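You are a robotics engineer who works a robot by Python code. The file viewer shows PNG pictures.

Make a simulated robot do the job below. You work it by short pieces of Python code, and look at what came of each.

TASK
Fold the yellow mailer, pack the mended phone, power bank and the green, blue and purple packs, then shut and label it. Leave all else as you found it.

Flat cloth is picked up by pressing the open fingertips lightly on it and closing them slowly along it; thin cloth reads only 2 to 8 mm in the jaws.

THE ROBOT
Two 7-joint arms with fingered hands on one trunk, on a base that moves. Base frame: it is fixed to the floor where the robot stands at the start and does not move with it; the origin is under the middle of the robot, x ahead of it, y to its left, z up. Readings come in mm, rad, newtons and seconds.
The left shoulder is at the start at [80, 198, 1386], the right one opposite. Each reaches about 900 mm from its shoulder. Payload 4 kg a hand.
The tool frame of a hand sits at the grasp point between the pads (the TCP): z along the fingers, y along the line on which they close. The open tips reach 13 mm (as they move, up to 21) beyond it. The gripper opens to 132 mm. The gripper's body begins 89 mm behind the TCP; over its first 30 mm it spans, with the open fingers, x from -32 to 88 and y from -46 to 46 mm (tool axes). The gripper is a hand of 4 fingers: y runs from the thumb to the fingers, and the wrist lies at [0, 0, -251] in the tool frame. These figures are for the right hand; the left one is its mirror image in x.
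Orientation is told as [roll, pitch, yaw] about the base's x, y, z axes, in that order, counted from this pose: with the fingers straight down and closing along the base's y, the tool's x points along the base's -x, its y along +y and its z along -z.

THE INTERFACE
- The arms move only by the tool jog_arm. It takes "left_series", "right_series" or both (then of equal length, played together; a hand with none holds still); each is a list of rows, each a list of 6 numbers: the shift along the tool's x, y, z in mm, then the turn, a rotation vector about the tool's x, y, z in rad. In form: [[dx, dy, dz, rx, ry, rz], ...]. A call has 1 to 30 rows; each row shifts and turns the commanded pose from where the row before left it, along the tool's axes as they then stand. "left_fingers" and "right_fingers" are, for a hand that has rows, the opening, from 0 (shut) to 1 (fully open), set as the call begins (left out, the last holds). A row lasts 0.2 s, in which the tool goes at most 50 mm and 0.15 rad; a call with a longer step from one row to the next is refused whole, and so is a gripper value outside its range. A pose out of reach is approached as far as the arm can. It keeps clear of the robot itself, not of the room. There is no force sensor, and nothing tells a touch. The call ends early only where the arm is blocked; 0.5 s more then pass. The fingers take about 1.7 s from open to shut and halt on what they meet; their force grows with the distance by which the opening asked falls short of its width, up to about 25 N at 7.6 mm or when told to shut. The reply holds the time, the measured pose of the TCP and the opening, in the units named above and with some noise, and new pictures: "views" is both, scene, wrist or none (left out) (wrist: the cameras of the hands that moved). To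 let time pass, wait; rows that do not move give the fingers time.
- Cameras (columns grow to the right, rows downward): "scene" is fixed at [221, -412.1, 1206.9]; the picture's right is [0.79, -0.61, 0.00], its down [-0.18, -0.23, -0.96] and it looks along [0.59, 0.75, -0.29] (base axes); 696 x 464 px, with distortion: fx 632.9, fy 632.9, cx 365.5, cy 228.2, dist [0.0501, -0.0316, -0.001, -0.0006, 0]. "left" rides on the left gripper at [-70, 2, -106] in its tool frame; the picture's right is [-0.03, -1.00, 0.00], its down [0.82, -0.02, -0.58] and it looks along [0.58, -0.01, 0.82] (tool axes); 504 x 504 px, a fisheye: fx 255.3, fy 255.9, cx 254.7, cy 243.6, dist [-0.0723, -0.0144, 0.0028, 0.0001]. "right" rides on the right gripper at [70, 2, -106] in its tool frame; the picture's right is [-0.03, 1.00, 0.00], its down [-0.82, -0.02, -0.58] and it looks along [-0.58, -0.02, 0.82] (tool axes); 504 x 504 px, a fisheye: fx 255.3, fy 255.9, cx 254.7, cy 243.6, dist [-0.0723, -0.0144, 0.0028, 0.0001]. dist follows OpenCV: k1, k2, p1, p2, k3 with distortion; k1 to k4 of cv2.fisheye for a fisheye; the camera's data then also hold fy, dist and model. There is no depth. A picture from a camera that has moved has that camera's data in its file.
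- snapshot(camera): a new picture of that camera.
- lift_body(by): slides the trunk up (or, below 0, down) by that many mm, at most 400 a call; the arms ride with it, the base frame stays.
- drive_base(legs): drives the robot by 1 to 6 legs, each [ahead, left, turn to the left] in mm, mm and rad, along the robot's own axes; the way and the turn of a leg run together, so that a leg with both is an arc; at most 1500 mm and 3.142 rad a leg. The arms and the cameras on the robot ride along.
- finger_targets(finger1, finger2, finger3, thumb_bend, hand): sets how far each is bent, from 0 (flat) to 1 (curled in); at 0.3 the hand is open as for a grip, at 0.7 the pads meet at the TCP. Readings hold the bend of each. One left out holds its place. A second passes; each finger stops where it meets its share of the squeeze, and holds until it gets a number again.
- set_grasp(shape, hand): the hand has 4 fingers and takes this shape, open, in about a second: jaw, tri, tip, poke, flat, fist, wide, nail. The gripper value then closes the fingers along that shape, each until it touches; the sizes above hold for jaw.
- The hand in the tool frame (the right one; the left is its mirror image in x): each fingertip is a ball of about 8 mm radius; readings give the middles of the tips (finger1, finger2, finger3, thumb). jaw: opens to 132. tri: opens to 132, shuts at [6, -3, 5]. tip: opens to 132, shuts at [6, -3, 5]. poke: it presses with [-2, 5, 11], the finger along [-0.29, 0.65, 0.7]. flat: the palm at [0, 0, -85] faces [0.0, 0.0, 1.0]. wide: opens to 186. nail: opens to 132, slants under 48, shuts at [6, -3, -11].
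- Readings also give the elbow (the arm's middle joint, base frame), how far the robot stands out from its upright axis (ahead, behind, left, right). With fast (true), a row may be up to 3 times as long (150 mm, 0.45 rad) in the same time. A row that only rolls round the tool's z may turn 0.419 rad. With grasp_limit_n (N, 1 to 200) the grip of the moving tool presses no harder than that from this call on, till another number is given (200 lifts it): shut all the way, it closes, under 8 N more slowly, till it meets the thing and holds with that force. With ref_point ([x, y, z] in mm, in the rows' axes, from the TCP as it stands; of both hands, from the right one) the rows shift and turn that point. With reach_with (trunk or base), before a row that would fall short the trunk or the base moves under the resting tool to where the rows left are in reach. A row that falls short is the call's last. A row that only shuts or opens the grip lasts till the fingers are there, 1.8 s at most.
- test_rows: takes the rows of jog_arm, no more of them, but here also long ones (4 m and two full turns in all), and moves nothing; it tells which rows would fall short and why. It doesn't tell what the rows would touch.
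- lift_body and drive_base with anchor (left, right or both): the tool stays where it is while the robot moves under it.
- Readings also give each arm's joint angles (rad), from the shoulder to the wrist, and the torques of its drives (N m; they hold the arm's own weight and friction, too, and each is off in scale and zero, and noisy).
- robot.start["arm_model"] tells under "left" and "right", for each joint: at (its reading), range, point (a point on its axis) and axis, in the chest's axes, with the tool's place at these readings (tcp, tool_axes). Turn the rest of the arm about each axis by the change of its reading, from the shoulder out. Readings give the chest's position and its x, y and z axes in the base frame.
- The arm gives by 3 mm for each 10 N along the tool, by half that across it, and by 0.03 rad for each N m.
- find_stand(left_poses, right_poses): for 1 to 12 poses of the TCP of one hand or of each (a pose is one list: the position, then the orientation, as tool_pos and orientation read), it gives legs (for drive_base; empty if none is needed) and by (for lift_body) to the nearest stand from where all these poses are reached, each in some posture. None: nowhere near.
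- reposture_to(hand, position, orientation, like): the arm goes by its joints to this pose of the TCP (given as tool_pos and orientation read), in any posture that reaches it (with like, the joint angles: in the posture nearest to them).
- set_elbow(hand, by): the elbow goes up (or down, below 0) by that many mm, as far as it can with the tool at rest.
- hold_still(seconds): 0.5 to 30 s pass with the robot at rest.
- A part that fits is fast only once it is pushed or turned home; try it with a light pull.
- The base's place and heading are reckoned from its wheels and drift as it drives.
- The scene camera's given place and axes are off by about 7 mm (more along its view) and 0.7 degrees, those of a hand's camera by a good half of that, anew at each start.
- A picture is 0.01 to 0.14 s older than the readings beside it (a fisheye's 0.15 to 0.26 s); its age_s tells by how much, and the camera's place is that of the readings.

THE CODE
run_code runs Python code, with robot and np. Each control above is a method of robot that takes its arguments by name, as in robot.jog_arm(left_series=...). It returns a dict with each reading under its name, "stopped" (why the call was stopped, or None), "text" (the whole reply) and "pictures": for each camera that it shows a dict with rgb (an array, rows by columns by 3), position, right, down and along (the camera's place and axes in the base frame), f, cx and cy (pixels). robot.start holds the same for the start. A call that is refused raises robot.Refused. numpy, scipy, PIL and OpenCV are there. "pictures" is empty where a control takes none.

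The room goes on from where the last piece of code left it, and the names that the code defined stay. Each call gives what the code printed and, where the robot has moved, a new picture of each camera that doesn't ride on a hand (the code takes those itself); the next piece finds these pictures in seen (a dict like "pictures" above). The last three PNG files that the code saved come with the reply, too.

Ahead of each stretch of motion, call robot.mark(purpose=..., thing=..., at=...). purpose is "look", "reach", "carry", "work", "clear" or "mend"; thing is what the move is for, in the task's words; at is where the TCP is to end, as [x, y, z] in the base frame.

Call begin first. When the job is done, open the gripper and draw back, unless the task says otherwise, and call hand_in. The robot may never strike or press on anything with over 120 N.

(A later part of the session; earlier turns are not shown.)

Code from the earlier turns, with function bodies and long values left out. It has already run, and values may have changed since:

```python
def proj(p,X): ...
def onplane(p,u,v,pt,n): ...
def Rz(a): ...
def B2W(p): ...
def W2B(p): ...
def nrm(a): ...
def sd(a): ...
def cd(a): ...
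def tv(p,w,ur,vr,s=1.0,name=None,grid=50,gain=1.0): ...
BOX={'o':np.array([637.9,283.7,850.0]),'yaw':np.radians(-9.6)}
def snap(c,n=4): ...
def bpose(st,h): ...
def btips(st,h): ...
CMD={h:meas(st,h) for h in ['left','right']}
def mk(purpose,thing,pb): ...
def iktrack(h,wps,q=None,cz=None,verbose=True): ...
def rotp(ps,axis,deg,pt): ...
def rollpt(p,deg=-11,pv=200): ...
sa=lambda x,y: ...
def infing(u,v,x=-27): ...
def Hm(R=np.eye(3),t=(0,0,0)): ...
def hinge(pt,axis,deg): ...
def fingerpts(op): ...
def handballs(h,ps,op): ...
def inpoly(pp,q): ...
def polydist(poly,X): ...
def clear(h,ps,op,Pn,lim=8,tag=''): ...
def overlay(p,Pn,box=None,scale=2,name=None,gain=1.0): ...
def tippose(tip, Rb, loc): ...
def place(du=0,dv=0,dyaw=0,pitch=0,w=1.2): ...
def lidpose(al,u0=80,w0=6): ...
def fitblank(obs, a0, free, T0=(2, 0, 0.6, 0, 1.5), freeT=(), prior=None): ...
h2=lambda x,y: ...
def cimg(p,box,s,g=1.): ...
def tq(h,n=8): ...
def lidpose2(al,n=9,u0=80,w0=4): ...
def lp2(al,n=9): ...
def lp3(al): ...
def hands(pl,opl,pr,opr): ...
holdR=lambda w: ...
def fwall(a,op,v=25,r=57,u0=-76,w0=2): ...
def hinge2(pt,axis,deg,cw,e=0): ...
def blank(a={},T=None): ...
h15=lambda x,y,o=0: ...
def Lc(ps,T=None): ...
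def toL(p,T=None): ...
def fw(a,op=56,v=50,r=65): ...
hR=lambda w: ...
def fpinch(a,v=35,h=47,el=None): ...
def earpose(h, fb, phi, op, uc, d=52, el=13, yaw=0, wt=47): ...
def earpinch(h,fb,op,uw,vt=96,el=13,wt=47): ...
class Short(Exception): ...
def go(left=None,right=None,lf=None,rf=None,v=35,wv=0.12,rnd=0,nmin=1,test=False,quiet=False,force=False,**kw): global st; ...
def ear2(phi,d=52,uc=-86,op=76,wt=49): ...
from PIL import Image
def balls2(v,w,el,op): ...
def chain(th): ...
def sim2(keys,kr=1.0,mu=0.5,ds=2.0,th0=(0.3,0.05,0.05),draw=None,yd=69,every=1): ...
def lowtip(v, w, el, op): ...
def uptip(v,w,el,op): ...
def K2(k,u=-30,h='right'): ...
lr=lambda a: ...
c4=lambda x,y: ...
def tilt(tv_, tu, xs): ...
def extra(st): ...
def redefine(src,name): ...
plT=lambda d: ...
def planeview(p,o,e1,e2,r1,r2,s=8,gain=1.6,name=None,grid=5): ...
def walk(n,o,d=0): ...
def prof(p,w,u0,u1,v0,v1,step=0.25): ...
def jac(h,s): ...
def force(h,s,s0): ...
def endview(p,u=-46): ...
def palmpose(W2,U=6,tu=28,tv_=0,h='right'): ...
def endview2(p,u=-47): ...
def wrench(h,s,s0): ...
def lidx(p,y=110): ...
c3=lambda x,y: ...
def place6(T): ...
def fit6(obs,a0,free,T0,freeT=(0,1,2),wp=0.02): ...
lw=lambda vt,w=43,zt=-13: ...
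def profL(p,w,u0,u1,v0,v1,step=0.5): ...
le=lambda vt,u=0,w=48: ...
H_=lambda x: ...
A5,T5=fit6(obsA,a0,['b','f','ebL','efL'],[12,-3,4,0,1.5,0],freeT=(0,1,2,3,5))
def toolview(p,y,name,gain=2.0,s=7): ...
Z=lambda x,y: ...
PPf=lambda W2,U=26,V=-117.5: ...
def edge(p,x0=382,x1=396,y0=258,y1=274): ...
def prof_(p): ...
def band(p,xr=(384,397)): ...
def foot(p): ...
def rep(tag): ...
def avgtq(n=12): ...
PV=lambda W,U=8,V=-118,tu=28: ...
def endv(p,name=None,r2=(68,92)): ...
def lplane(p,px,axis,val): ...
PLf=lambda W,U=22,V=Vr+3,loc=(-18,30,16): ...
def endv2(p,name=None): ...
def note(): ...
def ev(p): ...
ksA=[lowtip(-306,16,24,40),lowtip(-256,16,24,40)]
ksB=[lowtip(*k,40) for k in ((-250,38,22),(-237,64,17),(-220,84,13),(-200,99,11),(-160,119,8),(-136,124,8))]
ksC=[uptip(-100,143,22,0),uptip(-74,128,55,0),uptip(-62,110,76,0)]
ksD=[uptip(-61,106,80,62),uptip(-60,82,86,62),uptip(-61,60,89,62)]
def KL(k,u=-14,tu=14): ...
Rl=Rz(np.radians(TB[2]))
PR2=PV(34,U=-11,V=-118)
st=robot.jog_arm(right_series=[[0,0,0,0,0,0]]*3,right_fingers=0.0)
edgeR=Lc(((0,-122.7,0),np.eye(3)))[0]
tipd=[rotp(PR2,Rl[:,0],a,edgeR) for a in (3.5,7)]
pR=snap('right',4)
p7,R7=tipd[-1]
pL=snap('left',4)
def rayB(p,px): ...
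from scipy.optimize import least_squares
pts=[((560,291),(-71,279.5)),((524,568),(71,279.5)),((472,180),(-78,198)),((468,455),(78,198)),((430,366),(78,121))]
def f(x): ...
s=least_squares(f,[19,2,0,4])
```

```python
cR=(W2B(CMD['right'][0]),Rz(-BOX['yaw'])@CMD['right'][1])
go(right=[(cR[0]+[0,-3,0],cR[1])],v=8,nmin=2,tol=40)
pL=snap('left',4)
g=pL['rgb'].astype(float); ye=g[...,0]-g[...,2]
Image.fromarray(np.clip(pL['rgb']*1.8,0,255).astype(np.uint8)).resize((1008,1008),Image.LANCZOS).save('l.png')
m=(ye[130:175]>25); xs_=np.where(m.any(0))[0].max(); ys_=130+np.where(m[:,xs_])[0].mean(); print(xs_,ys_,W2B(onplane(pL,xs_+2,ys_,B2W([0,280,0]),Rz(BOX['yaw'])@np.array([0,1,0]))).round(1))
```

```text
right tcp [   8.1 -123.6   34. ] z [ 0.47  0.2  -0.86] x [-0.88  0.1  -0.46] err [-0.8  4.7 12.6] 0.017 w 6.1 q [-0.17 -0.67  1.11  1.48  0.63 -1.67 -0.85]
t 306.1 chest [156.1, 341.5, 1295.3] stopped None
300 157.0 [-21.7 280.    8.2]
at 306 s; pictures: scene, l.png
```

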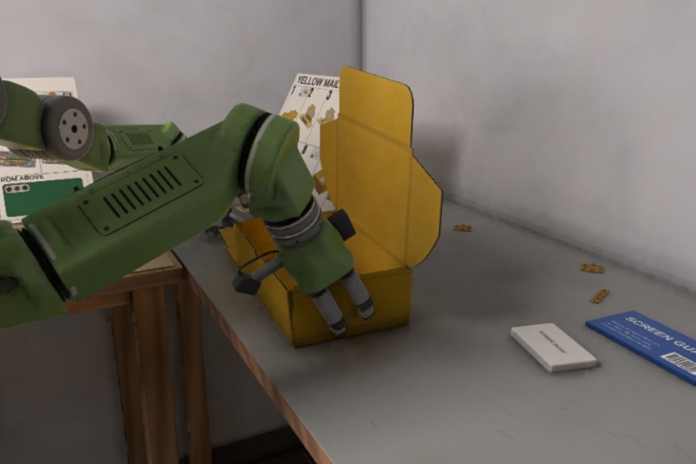

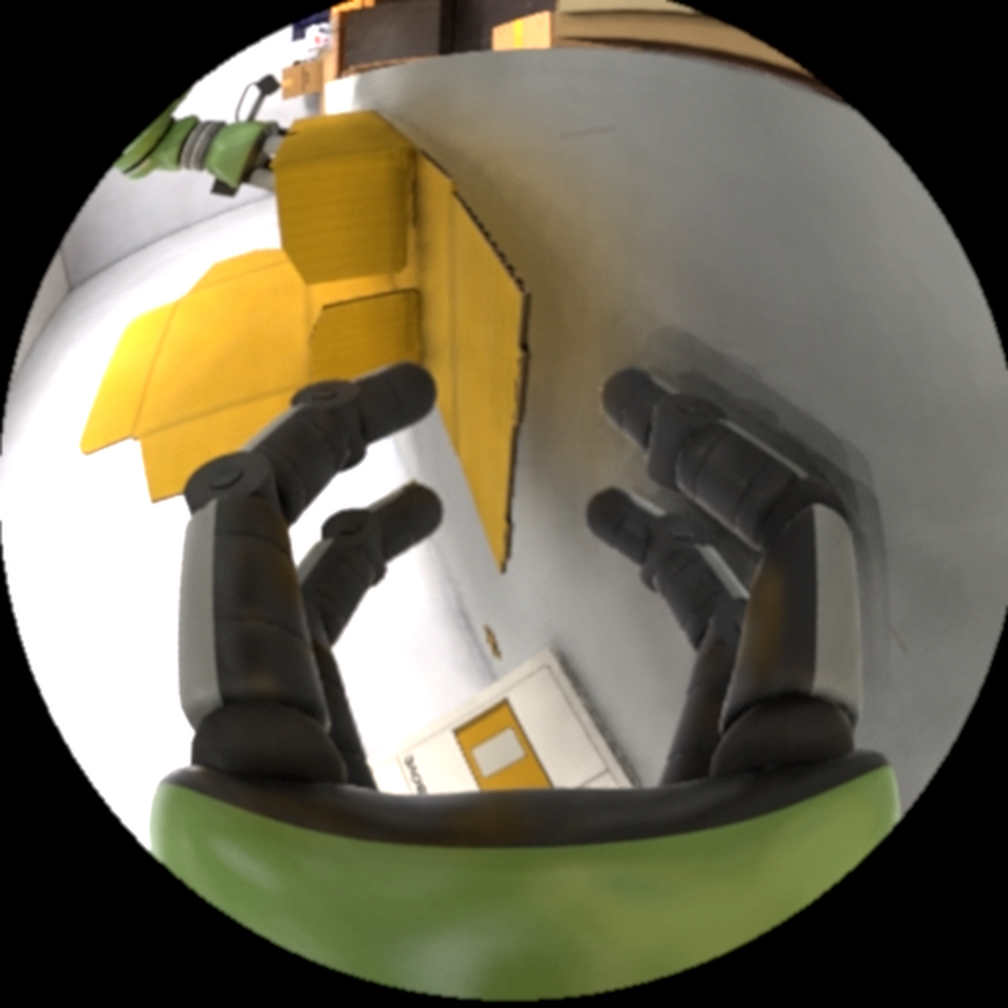

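```python
mk('reach','yellow mailer (under the left side flap)',KL(ksA[1],u=-6)[0])
go(left=[KL(ksA[1],u=-6)],v=22)
mk('work','yellow mailer (set it flat again)',PR2[0])
go(right=[Lc(((-11,-118,30),Rz(np.radians(1.5))@tilt(0,28,-1))),Lc(((-11,-118,34),Rz(np.radians(1.5))@tilt(0,28,-1)))],v=10,wv=0.07,tol=40)
FR=lambda W,U=-10,V=-15:Lc(tippose((U,V,W),tilt(-10,10,-1),(18,30,16)))
upR=Lc(((-20,-60,135),tilt(-8,14,-1)))
mk('reach','yellow mailer (hold its floor down)',FR(10)[0])
go(right=[PV(36,U=-11),PV(85,U=-25),PV(118,U=-30,tu=22),upR],rf=36,v=34,rnd=20,grasp_limit_n=200)
st=robot.set_grasp(shape='flat',hand='right'); print(st['right_fingertips'])
pL=snap('left',4); pR=snap('right',4)
Image.fromarray(np.clip(pL['rgb']*1.8,0,255).astype(np.uint8)).resize((1008,1008),Image.LANCZOS).save('l.png')
tv(pR,2.5,(-110,130),(-150,300),s=2.6,name='e.png',grid=20,gain=1.6)
```

```text
left tcp [  8.4 254.7  47.2] z [ 0.24 -0.88 -0.4 ] x [0.97 0.22 0.1 ] err [-3.5  0.8  2.4] 0.008 w 38.7 q [ 0.72  0.05  0.86  0.6   2.13 -2.56 -0.89]
t 307.3 chest [155.6, 340.0, 1290.4] stopped None
right tcp [   7.5 -114.7   36.1] z [ 0.47  0.02 -0.88] x [-0.88 -0.02 -0.47] err [-1.4  1.4  2.1] 0.012 w 5.9 q [-0.34 -0.63  1.15  1.44  0.43 -1.79 -0.72]
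t 308.8 chest [158.7, 339.3, 1290.7] stopped None
right tcp [ -1.2 -58.  137.8] z [ 0.24  0.14 -0.96] x [-0.97  0.03 -0.23] err [-0.9  0.1  2.8] 0.005 w 35.7 q [-0.37 -0.44  1.51  1.09  0.96 -2.4  -0.26]
t 310.6 chest [158.1, 339.6, 1294.0] stopped None
[[17.7, 31.1, 15.8], [-18.2, 11.4, 13.5], [-18.2, -10.8, 14.3], [18.6, 22.4, 3.1]]
at 311 s; pictures: scene, l.png, e.png
```

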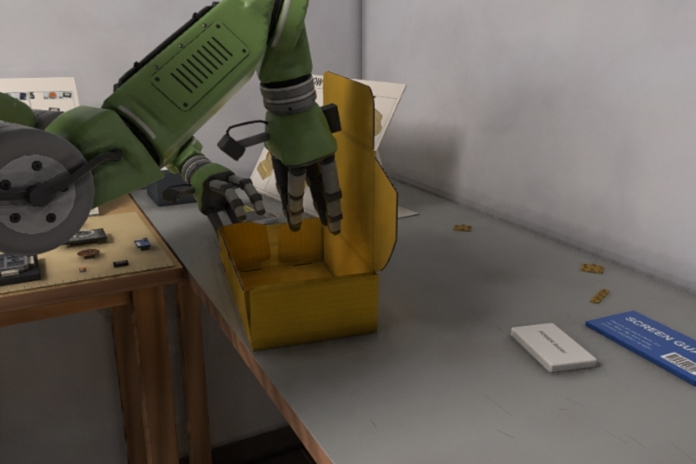

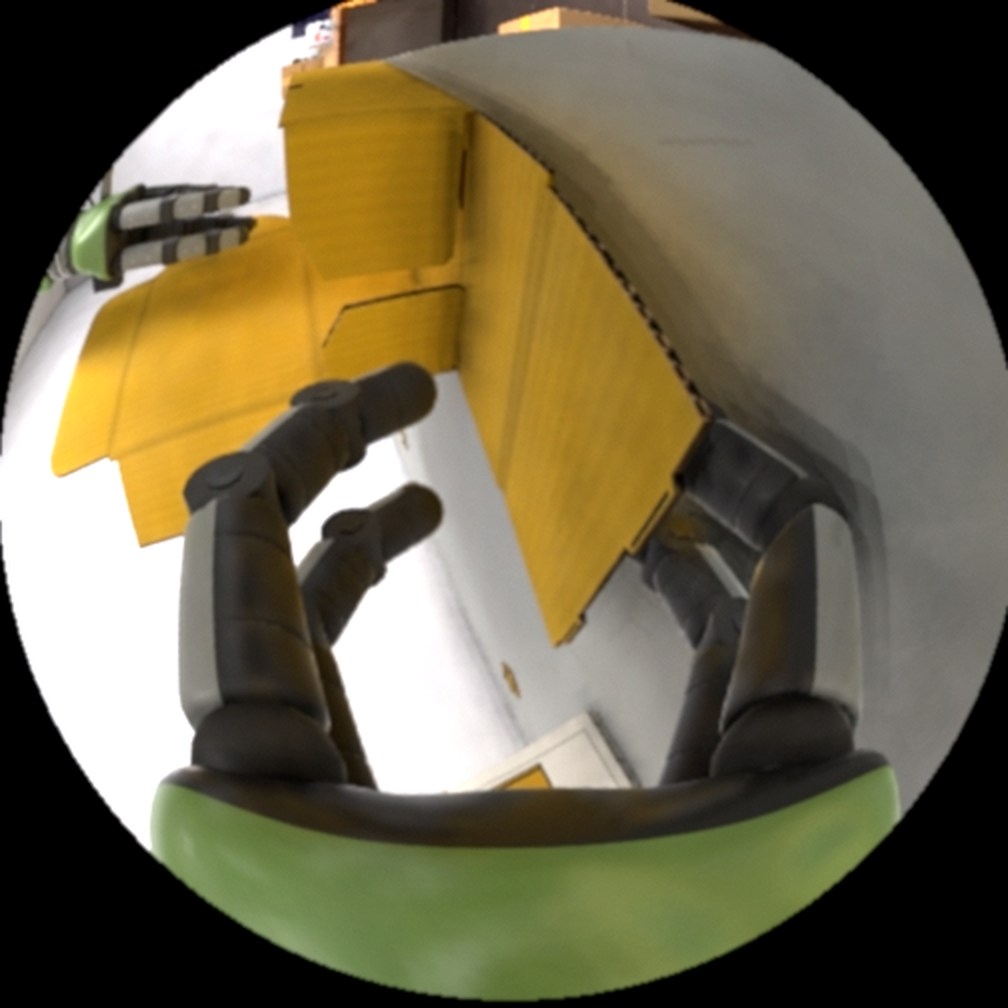

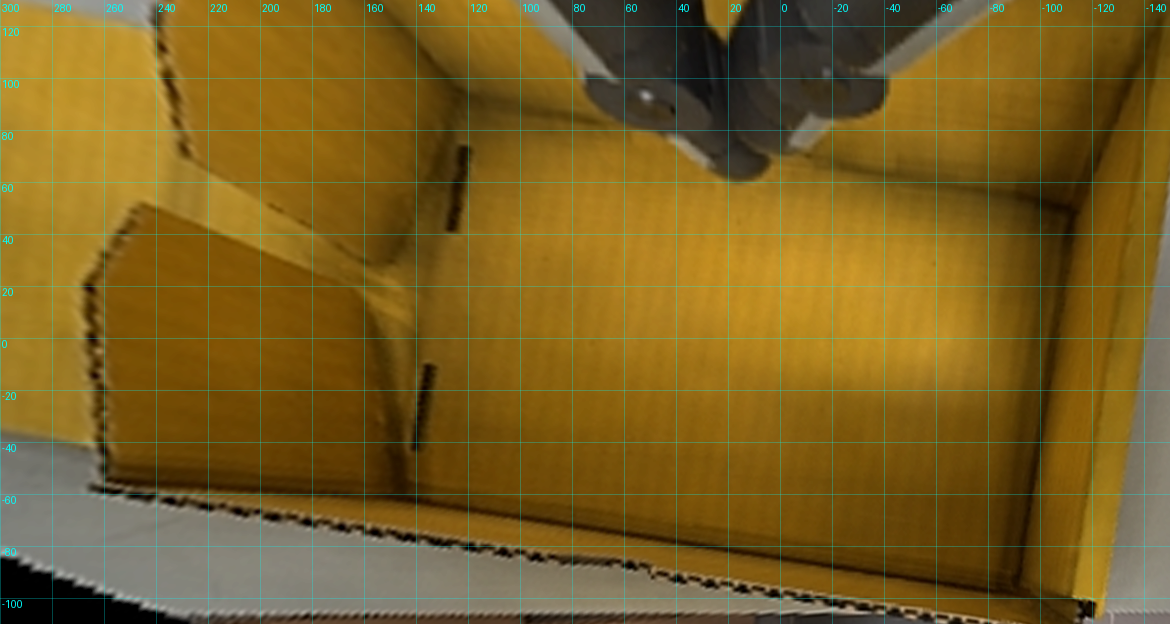

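```python
pS=snap('scene',4)
Image.fromarray(np.clip(pR['rgb']*1.6,0,255).astype(np.uint8)).resize((1008,1008),Image.LANCZOS).save('r.png')
# features read from the top view (plane w=2.5) back to pixels
def tvp(p,x,y,ur=(-110,130),vr=(-150,300),s=2.6,w=2.5): return proj(p,B2W([ur[1]-y/s,vr[1]-x/s,w]))[0]
feat=[(pR,tvp(pR,466,146),(56,115.3)),(pR,tvp(pR,451,232),(25,115.3)),(pR,tvp(pR,431,365),(-25,115.3)),(pR,tvp(pR,415,450),(-56,115.3)),(pR,tvp(pR,1074,212),(76.7,-113)),(pR,tvp(pR,1017,585),(-76.7,-113)),
      (pL,(H_(709),H_(411)),(-71,279.5)),(pL,(H_(557),H_(645)),(71,279.5)),(pL,(H_(551),H_(172)),(-78,198)),(pL,(H_(457),H_(370)),(78,121))]
def f(x):
    H=place6([x[0],x[1],x[2],0,0,0]); out=[]
    for p,px,(u,v) in feat:
        P_=np.array([u,-122+(v+122)*cd(x[3]),2.5+(v+122)*sd(x[3]),1]); out+=list(proj(p,B2W((H@P_)[:3]))[0]-np.array(px))
    return out
s=least_squares(f,[0,10,-9,3],loss='soft_l1'); print(s.x.round(1),np.round(s.fun,1)); Tcur=[s.x[0],s.x[1],s.x[2],0,1.5]
print([toL(x,Tcur).round(1) for x in btips(st,'left')])
```

```text
[-9.4  5.1 -9.7  3.6] [-0.   1.8 -0.2  2.2  0.9  1.3  0.6  1.3 -5.9  0.2 -3.3 -7.9  3.3  0.3
  1.4 -1.1 -7.1 -1.4 -4.1  2.4]
[array([-34.9, 227.2,  67.6]), array([ -1.4, 240.7,  69.8]), array([ -6.8, 263.4,  19.2]), array([-38.9, 248.6,  15.7])]
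at 311 s; pictures: r.png
```

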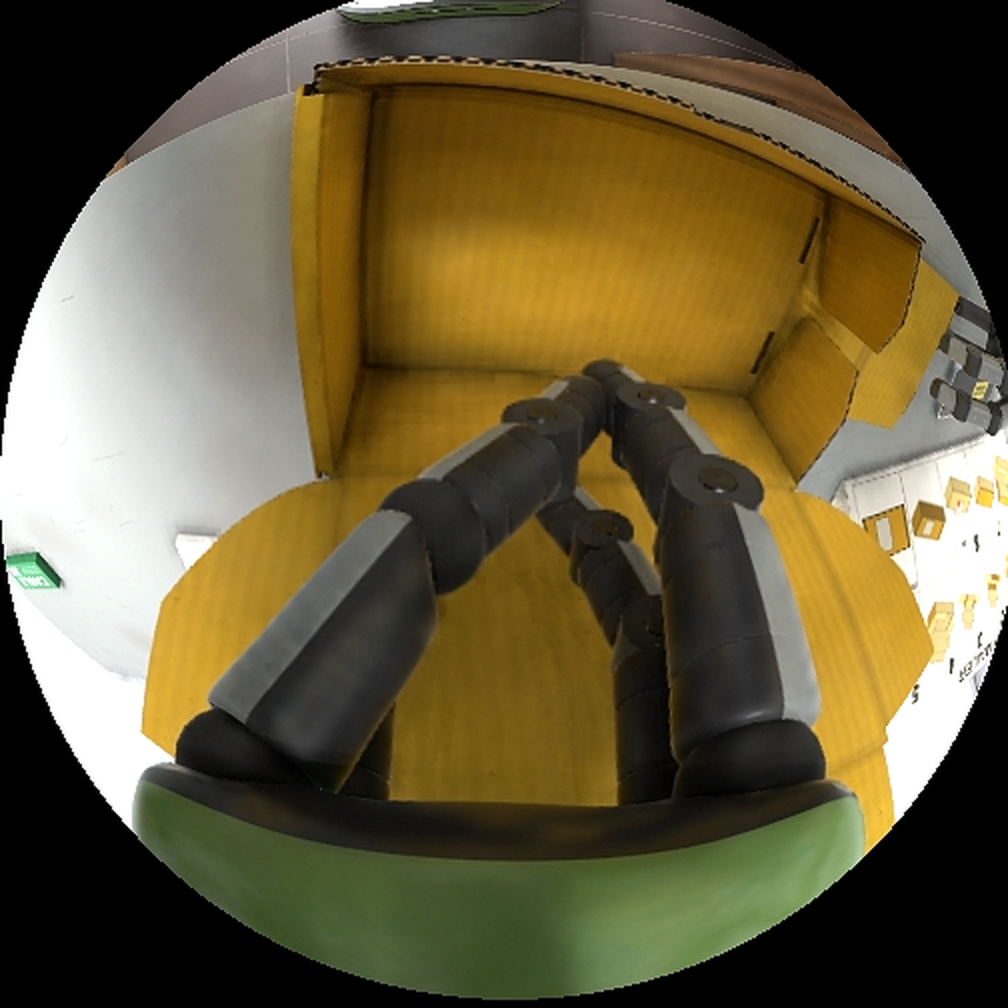

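```python
TB=[16,3,0,0,1.5]; Rl=Rz(np.radians(TB[2])); o0=np.array([TB[0],TB[1],0])
RF=tilt(-10,10,-1); FT=(18,31,16)
def FRb(P_,R_=RF): return tippose(P_,R_,FT)
c0=Lc(((-5,-25,0),np.eye(3)),Tcur)[0]; c1=Lc(((-5,-25,0),np.eye(3)),TB)[0]
Pn=blank(dict(A5,b=91,f=85,ebL=80,efL=78),place6([Tcur[0],Tcur[1],Tcur[2],0,1.3,0]))
RF0=Rz(np.radians(-6))@RF
for W in (70,10.5): clear('right',FRb(c0+[0,0,W],RF0),10,Pn,lim=25)
cL=(W2B(CMD['left'][0]),Rz(-BOX['yaw'])@CMD['left'][1]); l1=Lc((toL(cL[0],Tcur),np.eye(3)),TB)[0]; print(c0,c1,cL[0],l1)
mk('mend','yellow mailer (square it)',FRb(c0+[0,0,10],RF0)[0])
stR0=st
go(right=[FRb(c0+[0,0,75],RF0),FRb(c0+[0,0,22],RF0),FRb(c0+[0,0,5],RF0)],left=[cL],lf=0,v=24,rnd=10,grasp_limit_n=5)
print(force('right',st,stR0),btips(st,'right')[0].round(1),btips(st,'left').round(1))
mk('mend','yellow mailer (square it)',FRb(c1+[0,0,10])[0])
go(right=[FRb(c1+[1,0,5])],left=[(l1,cL[1])],v=9)
pL=snap('left',4); pR=snap('right',4)
Image.fromarray(np.clip(pL['rgb']*1.8,0,255).astype(np.uint8)).resize((1008,1008),Image.LANCZOS).save('l.png')
tv(pR,2.5,(-110,130),(-150,200),s=3,name='e.png',grid=20,gain=1.8)
```

```text
right [ -7. -54.  83.] sR:mid-y+x:23 iR:mid-y+x:19
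 right [ -7. -54.  24.] base:tip-y+x:3 efR:prox-y+x:-1 ebR:prox-y-x:0 sR:prox-y+x:0 iR:prox-y+x:-6 TABLE:tip-y+x:6
[-18.57 -18.74   0.  ] [ 11. -22.   0.] [ 11.98 253.88  44.83] [ -4.67 251.88  44.83]
left tcp [ 10.1 254.3  45.9] z [ 0.24 -0.88 -0.4 ] x [0.97 0.22 0.1 ] err [-1.8  0.4  1.1] 0.006 w 0.1 q [ 0.72  0.05  0.87  0.59  2.12 -2.55 -0.91]
right tcp [ -8.  -54.6  25.4] z [ 0.19  0.16 -0.97] x [-0.98  0.13 -0.17] err [-0.8 -0.7  7.2] 0.006 w 0.1 q [-0.36 -0.44  1.23  1.12  0.78 -2.06 -0.38]
t 313.9 chest [156.0, 338.7, 1292.8] stopped None
(array([ 0.6,  0.8, -8.7]), 8.7) [-19.  -16.4  12.9] [[ -6.1 243.5  48.7]
 [ 29.1 249.   53.3]
 [ 27.9 256.7  39.2]
 [ -6.3 247.9  34.4]]
left tcp [ -5.8 252.5  47.1] z [ 0.25 -0.88 -0.4 ] x [0.97 0.23 0.1 ] err [-1.1  0.6  2.3] 0.007 w 0.1 q [ 0.74 -0.03  0.94  0.62  2.15 -2.59 -0.87]
right tcp [ 26.3 -53.7  24.7] z [ 0.17  0.18 -0.97] x [-0.98  0.03 -0.17] err [-0.7  2.1  6.5] 0.009 w 0.1 q [-0.32 -0.28  1.17  1.01  0.81 -2.06 -0.53]
t 315.5 chest [157.0, 339.7, 1292.8] stopped None
at 316 s; pictures: scene, l.png, e.png
```

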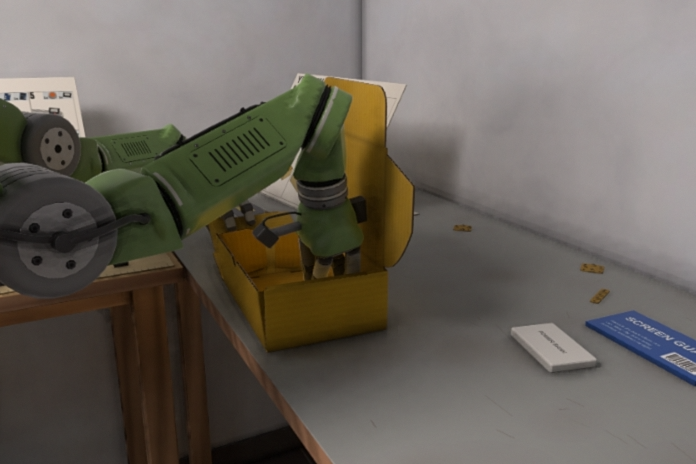

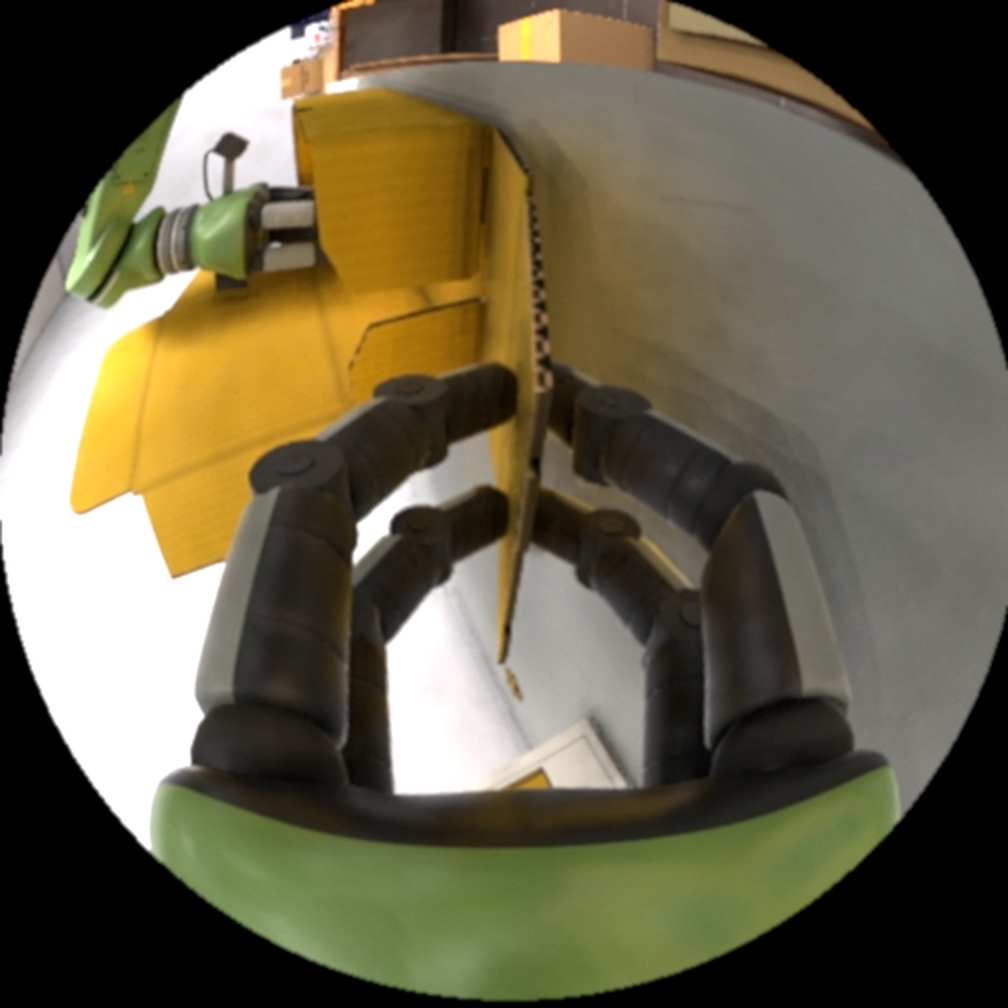

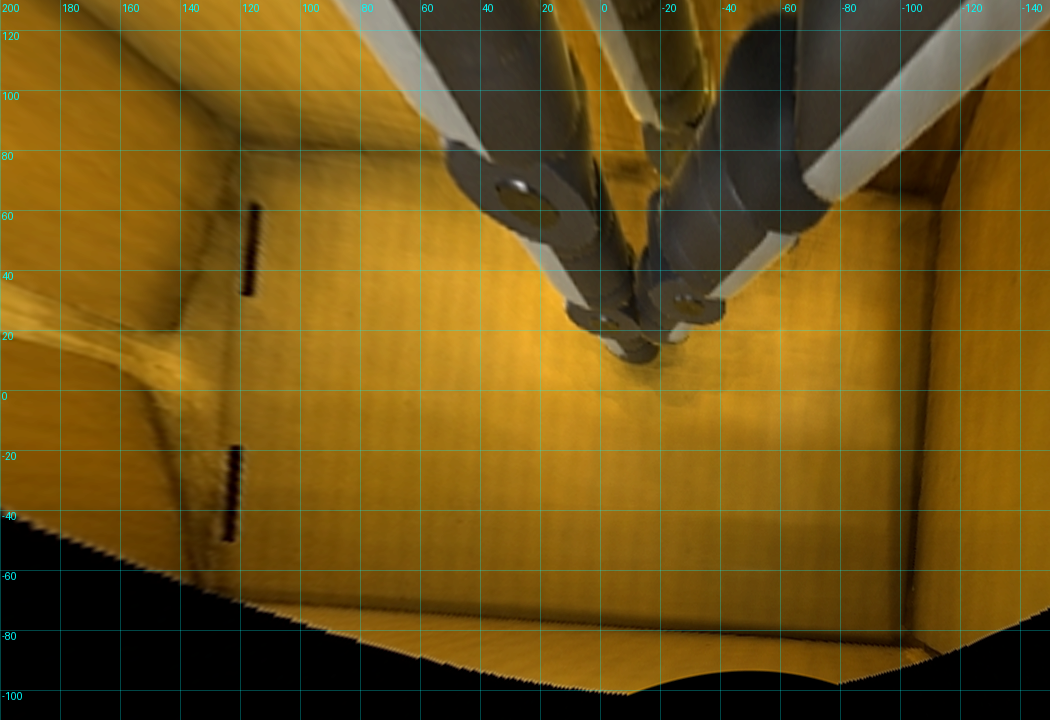

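```python
TB=[-3,4.2,-4.6,0,1.5]; Rl=Rz(np.radians(TB[2])); o0=np.array([TB[0],TB[1],0])
cR=(W2B(CMD['right'][0]),Rz(-BOX['yaw'])@CMD['right'][1]); holdR=(cR[0]+[-3,0,-3],cR[1])
K=lambda k,u=-12:KL(k,u=u,tu=16)
Pn=blank(dict(A5,b=91,f=85,ebL=80,efL=78),place6([TB[0],TB[1],TB[2],0,1.3,0]))
for k in ksB+ksC+ksD:
    clear('left',K(k),k[3],{n:Pn[n] for n in ('lid','wL','tuck','f','b')},lim=15); print('   ',hands(K(k),k[3],bpose(st,'right'),10))
iktrack('left',[K(k) for k in ksB+ksC+ksD])
mk('work','yellow mailer (raise the left side wall)',K(ksB[-1])[0])
go(left=[K(k) for k in ksB],right=[holdR],lf=40,v=22,rnd=8,grasp_limit_n=200)
pL=snap('left',4)
Image.fromarray(np.clip(pL['rgb']*1.8,0,255).astype(np.uint8)).resize((1008,1008),Image.LANCZOS).save('l.png')
```

```text
left [  5. 251.  67.] 
    hands R:prox+y+x L:tip+y-x 236
 left [  4. 241.  93.] 
    hands R:prox+y+x L:tip+y-x 231
 left [  3. 226. 113.] 
    hands R:prox+y+x L:tip+y-x 222
 left [  1. 207. 128.] 
    hands R:prox+y+x L:tip-y-x 208
 left [ -2. 169. 148.] 
    hands R:prox+y+x L:tip-y-x 172
 left [ -4. 145. 153.] 
    hands R:prox+y+x L:tip-y-x 151
 left [ -6. 115. 139.] 
    hands R:palm L:tip+y-x 122
 left [ -8.  90. 130.] 
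    hands R:palm L:tip+y-x 95
 left [ -9.  77. 116.] 
    hands R:palm L:prox+y+x 71
 left [ -7. 106. 107.] 
    hands R:prox+y+x L:tip+y+x 77
 left [ -7. 104.  87.] 
    hands R:prox+y+x L:tip+y+x 68
 left [ -7. 105.  67.] 
    hands R:prox+y+x L:mid+y+x 61
left [  5. 251.  67.] [ 0.71  0.06  0.94  0.5   2.24 -2.66 -0.83] 0.0 0.0 elbow [-275.  283.  215.] wrist [-46. 480. 157.]
left [  4. 241.  93.] [ 0.71  0.03  1.03  0.43  2.37 -2.71 -0.73] 0.0 0.0 elbow [-276.  281.  225.] wrist [-47. 477. 164.]
left [  3. 226. 113.] [ 0.69 -0.02  1.11  0.4   2.46 -2.72 -0.67] 0.0 0.0 elbow [-280.  274.  229.] wrist [-47. 466. 167.]
left [  1. 207. 128.] [ 0.67 -0.1   1.17  0.44  2.48 -2.69 -0.64] 0.0 0.0 elbow [-287.  263.  228.] wrist [-49. 449. 174.]
left [ -2. 169. 148.] [ 0.6  -0.24  1.25  0.54  2.46 -2.58 -0.64] 0.0 0.0 elbow [-303.  241.  222.] wrist [-52. 413. 181.]
left [ -4. 145. 153.] [ 0.56 -0.31  1.28  0.61  2.41 -2.49 -0.67] 0.0 0.0 elbow [-313.  228.  218.] wrist [-54. 389. 186.]
left [ -6. 115. 139.] [ 0.46 -0.45  1.33  0.85  2.11 -2.36 -0.73] 0.0 0.0 elbow [-332.  207.  214.] wrist [-57. 344. 229.]
left [ -8.  90. 130.] [ 0.18 -0.56  1.39  1.24  1.54 -2.33 -0.62] 0.0 0.0 elbow [-347.  182.  214.] wrist [-66. 234. 328.]
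left [ -9.  77. 116.] [-0.09 -0.55  1.35  1.36  1.13 -2.37 -0.53] 0.0 0.0 elbow [-346.  166.  210.] wrist [-74. 140. 350.]
left [ -7. 106. 107.] [-0.05 -0.54  1.32  1.37  1.09 -2.39 -0.59] 0.0 0.0 elbow [-346.  168.  206.] wrist [-73. 153. 345.]
left [ -7. 104.  87.] [-0.13 -0.52  1.25  1.41  0.93 -2.35 -0.61] 0.0 0.0 elbow [-349.  164.  196.] wrist [-75. 127. 328.]
left [ -7. 105.  67.] [-0.17 -0.5   1.18  1.43  0.83 -2.29 -0.65] 0.0 0.0 elbow [-354.  163.  187.] wrist [-76. 115. 309.]
left tcp [ -3.9 144.5 153.4] z [ 0.2  -0.97 -0.14] x [0.98 0.2  0.04] err [-0.2 -0.3  0.6] 0.006 w 38.0 q [ 0.56 -0.34  1.33  0.58  2.39 -2.48 -0.69]
right tcp [ 26.8 -55.2  24.3] z [ 0.19  0.18 -0.97] x [-0.98  0.03 -0.18] err [2.8 0.6 9.1] 0.017 w 0.1 q [-0.32 -0.28  1.14  1.05  0.81 -2.05 -0.53]
t 318.6 chest [156.0, 338.5, 1294.6] stopped None
at 319 s; pictures: scene, l.png
```

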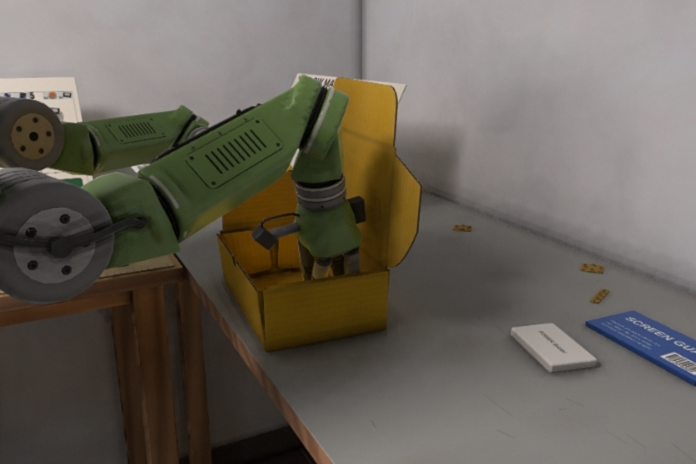

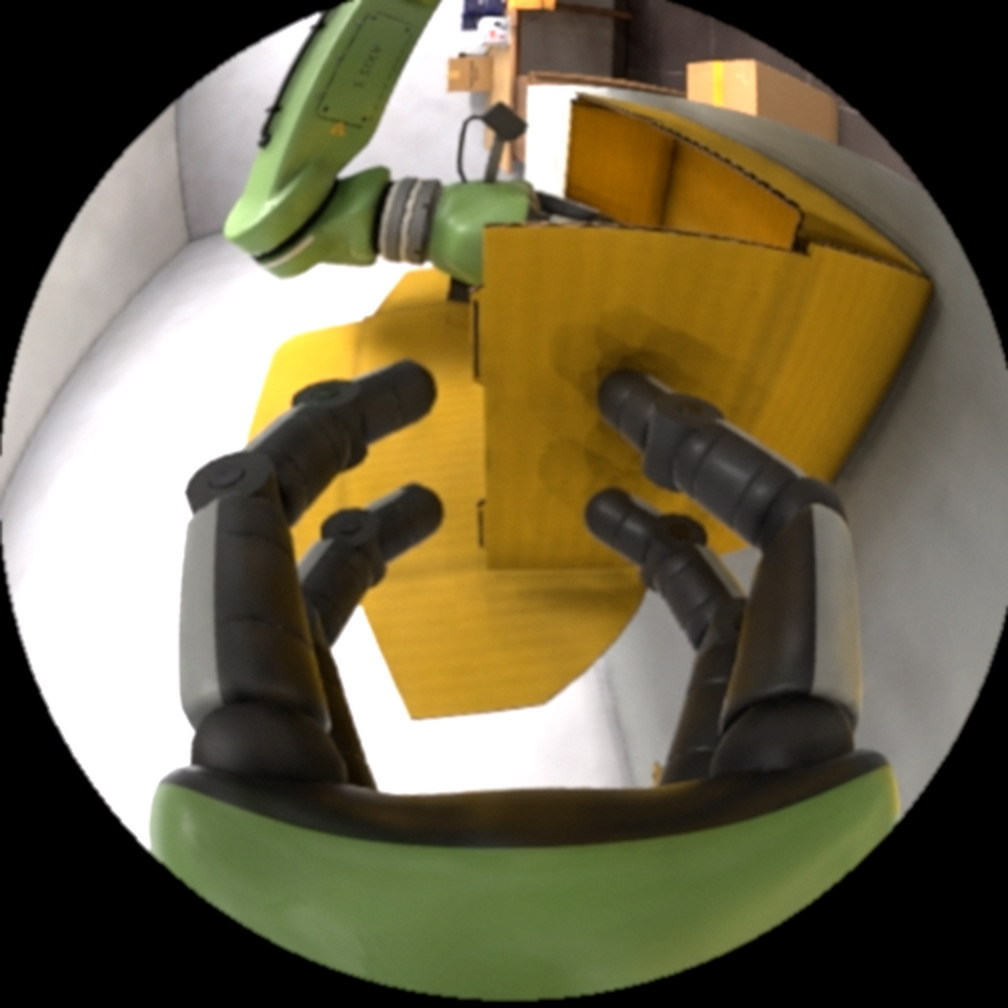

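```python
mk('work','yellow mailer (roll the left inner wall over)',K(ksC[-1])[0])
go(left=[K(k,u=-6) for k in ksC],lf=0,v=18,wv=0.13,rnd=8)
pL=snap('left',4); pR=snap('right',4)
Image.fromarray(np.clip(pL['rgb']*1.8,0,255).astype(np.uint8)).resize((1008,1008),Image.LANCZOS).save('l.png')
Image.fromarray(np.clip(pR['rgb']*1.8,0,255).astype(np.uint8)).resize((1008,1008),Image.LANCZOS).save('r.png')
```

```text
left tcp [ -4.2  74.4 116.7] z [ 0.25 -0.25 -0.93] x [ 0.96 -0.01  0.26] err [-0.9 -1.7  0.9] 0.005 w 1.5 q [-0.09 -0.58  1.46  1.26  1.1  -2.33 -0.56]
t 321.3 chest [157.1, 338.5, 1291.0] stopped None
at 321 s; pictures: scene, l.png, r.png
```

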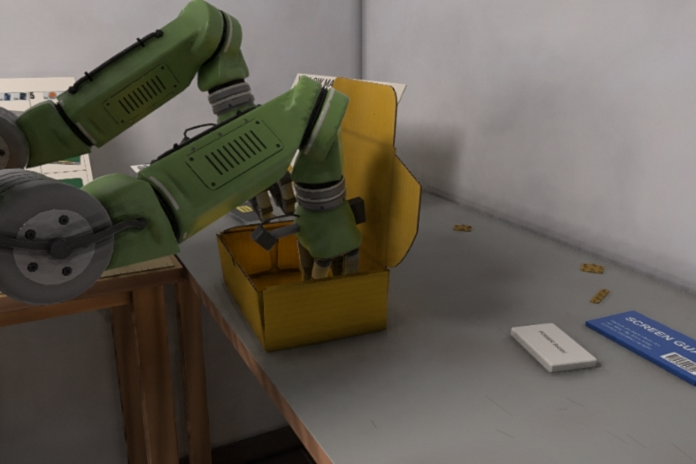

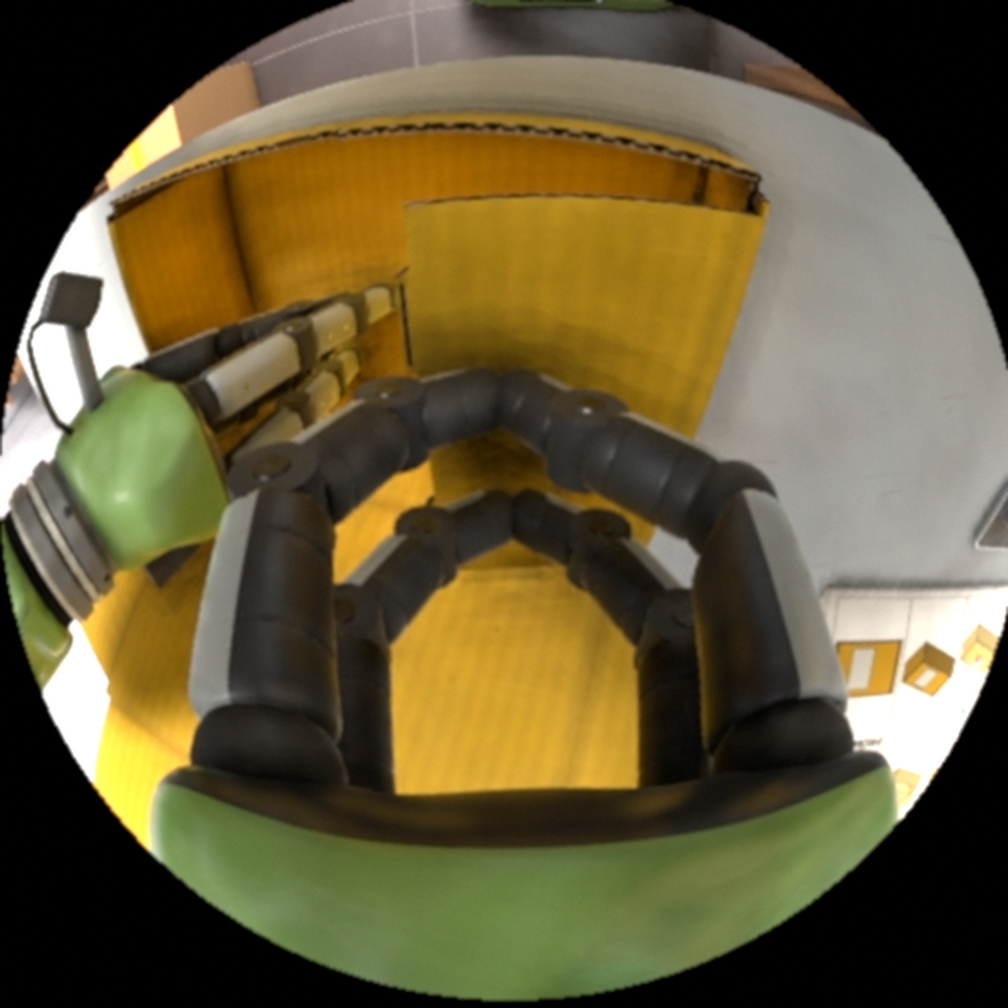

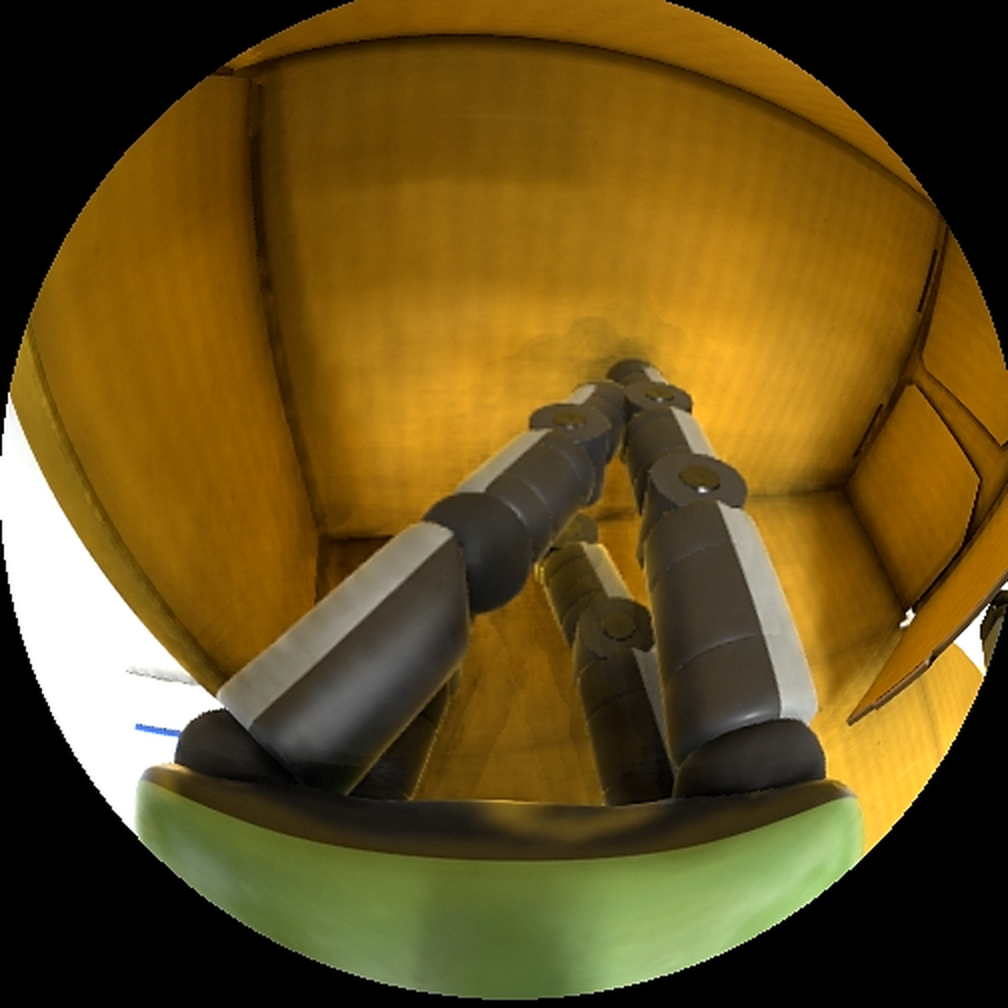

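```python
PL2=lambda W=34,U=-9,V=118,tu=28:Lc(((U,V,W),tilt(0,tu,1)))
mk('work','yellow mailer (fold the left inner wall down)',PL2()[0])
go(left=[K(k,u=-6) for k in ksD],lf=62,v=14,wv=0.1,rnd=4,quiet=True)
go(left=[PL2(52,-7,111,21),PL2(34)],lf=24,v=9,wv=0.08,rnd=4)
st=robot.jog_arm(left_series=[[0,0,0,0,0,0]]*5,left_fingers=0.0,grasp_limit_n=10); print(st['left_gripper_width'],[toL(x).round(1) for x in btips(st,'left')])
pL=snap('left',6); pR=snap('right',4)
def evL(p,r1=(-126,-102)): return planeview(p,o0+Rl@np.array([-73.5,0,0]),-Rl[:,1],(0,0,1),r1,(68,92),s=20,gain=3.5,grid=2)
evL(pL).save('e.png')
Image.fromarray(np.clip(pL['rgb']*1.8,0,255).astype(np.uint8)).resize((1008,1008),Image.LANCZOS).save('l.png')
Image.fromarray(np.clip(pR['rgb']*1.8,0,255).astype(np.uint8)).resize((1008,1008),Image.LANCZOS).save('r.png')
```

```text
left tcp [ -4.1 118.8  37.7] z [ 0.47 -0.03 -0.88] x [ 0.88 -0.07  0.47] err [-1.6 -3.8  3.7] 0.003 w 27.1 q [-0.14 -0.67  1.05  1.61  0.54 -1.83 -0.94]
t 324.8 chest [155.1, 336.4, 1291.1] stopped None
23.7 [array([-24. ,  89.9,  26. ]), array([ 7.1, 96.5, 43.3]), array([  6.9, 126.3,  44.1]), array([-24.6, 127.9,  26.4])]
at 326 s; pictures: scene, e.png, l.png, r.png
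```

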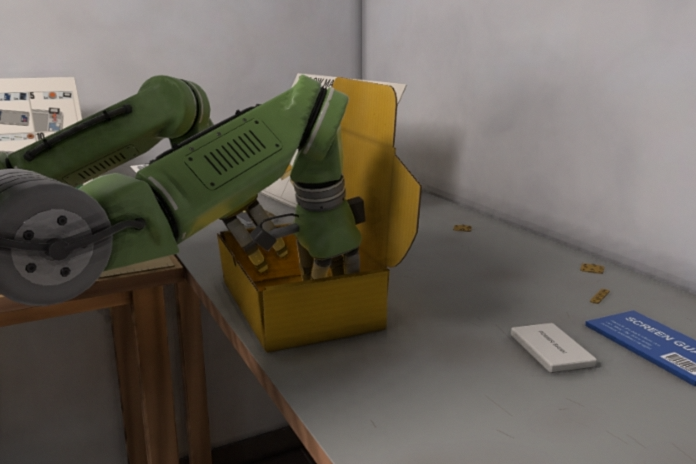

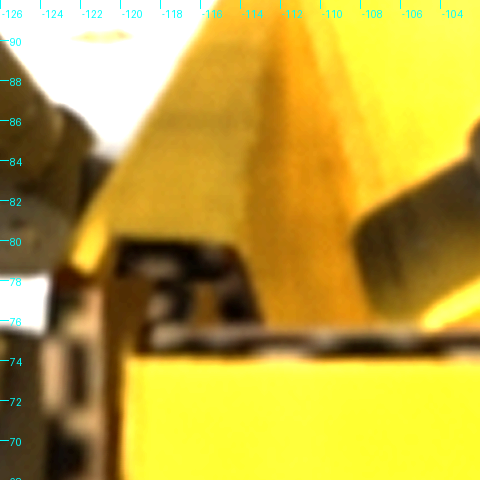

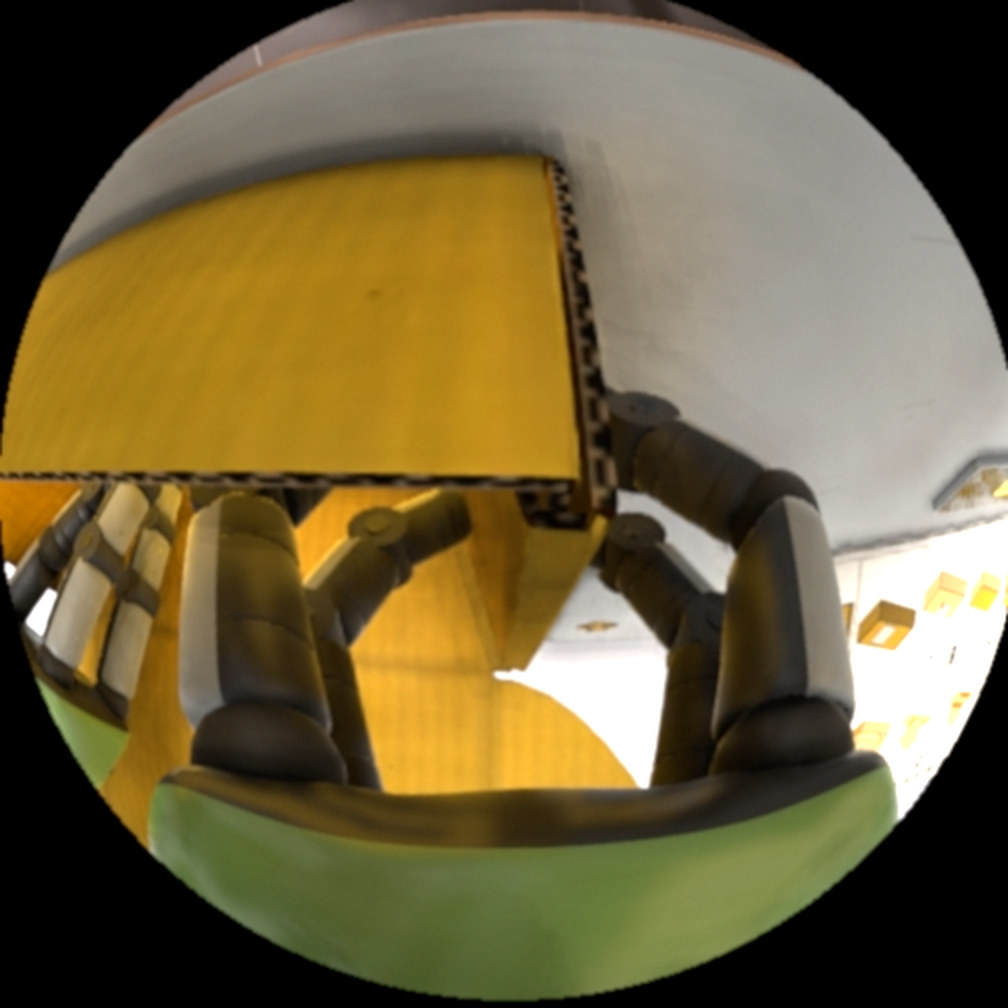

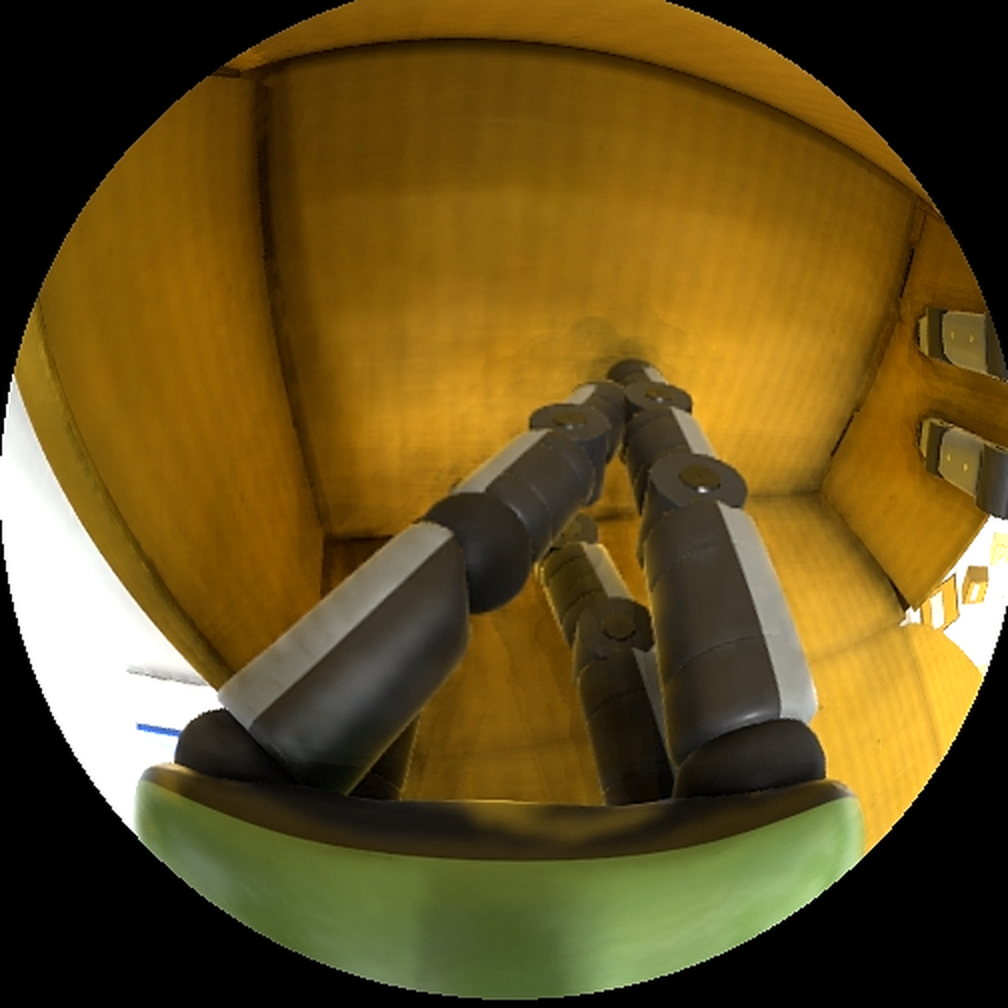

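```python
mk('work','yellow mailer (press the left inner wall out)',PL2(38)[0])
go(left=[PL2(38)],lf=0,v=1,nmin=6,grasp_limit_n=200); print(st['left_gripper_width'],[toL(x).round(1) for x in btips(st,'left')],note())
pL=snap('left',6); pR=snap('right',6)
evL(pL).save('e.png')
Image.fromarray(np.clip(pL['rgb']*1.8,0,255).astype(np.uint8)).resize((1008,1008),Image.LANCZOS).save('l.png')
planeview(pR,o0+np.array([0,0,2.5]),-Rl[:,1],Rl[:,0],(-135,-70),(-80,80),s=6,gain=2.5,grid=10,name='r.png')
```

```text
left tcp [ -4.  122.1  38.8] z [ 0.46 -0.03 -0.89] x [ 0.88 -0.08  0.46] err [-1.5 -0.4  0.8] 0.009 w 15.5 q [-0.14 -0.67  1.06  1.61  0.54 -1.83 -0.94]
t 327.8 chest [155.9, 338.2, 1290.1] stopped None
15.5 [array([-26.1, 106.1,  29.4]), array([  6. , 107.1,  45.6]), array([  6.5, 124.8,  45.1]), array([-25.4, 126. ,  28.5])] []
at 328 s; pictures: scene, e.png, l.png, r.png
```

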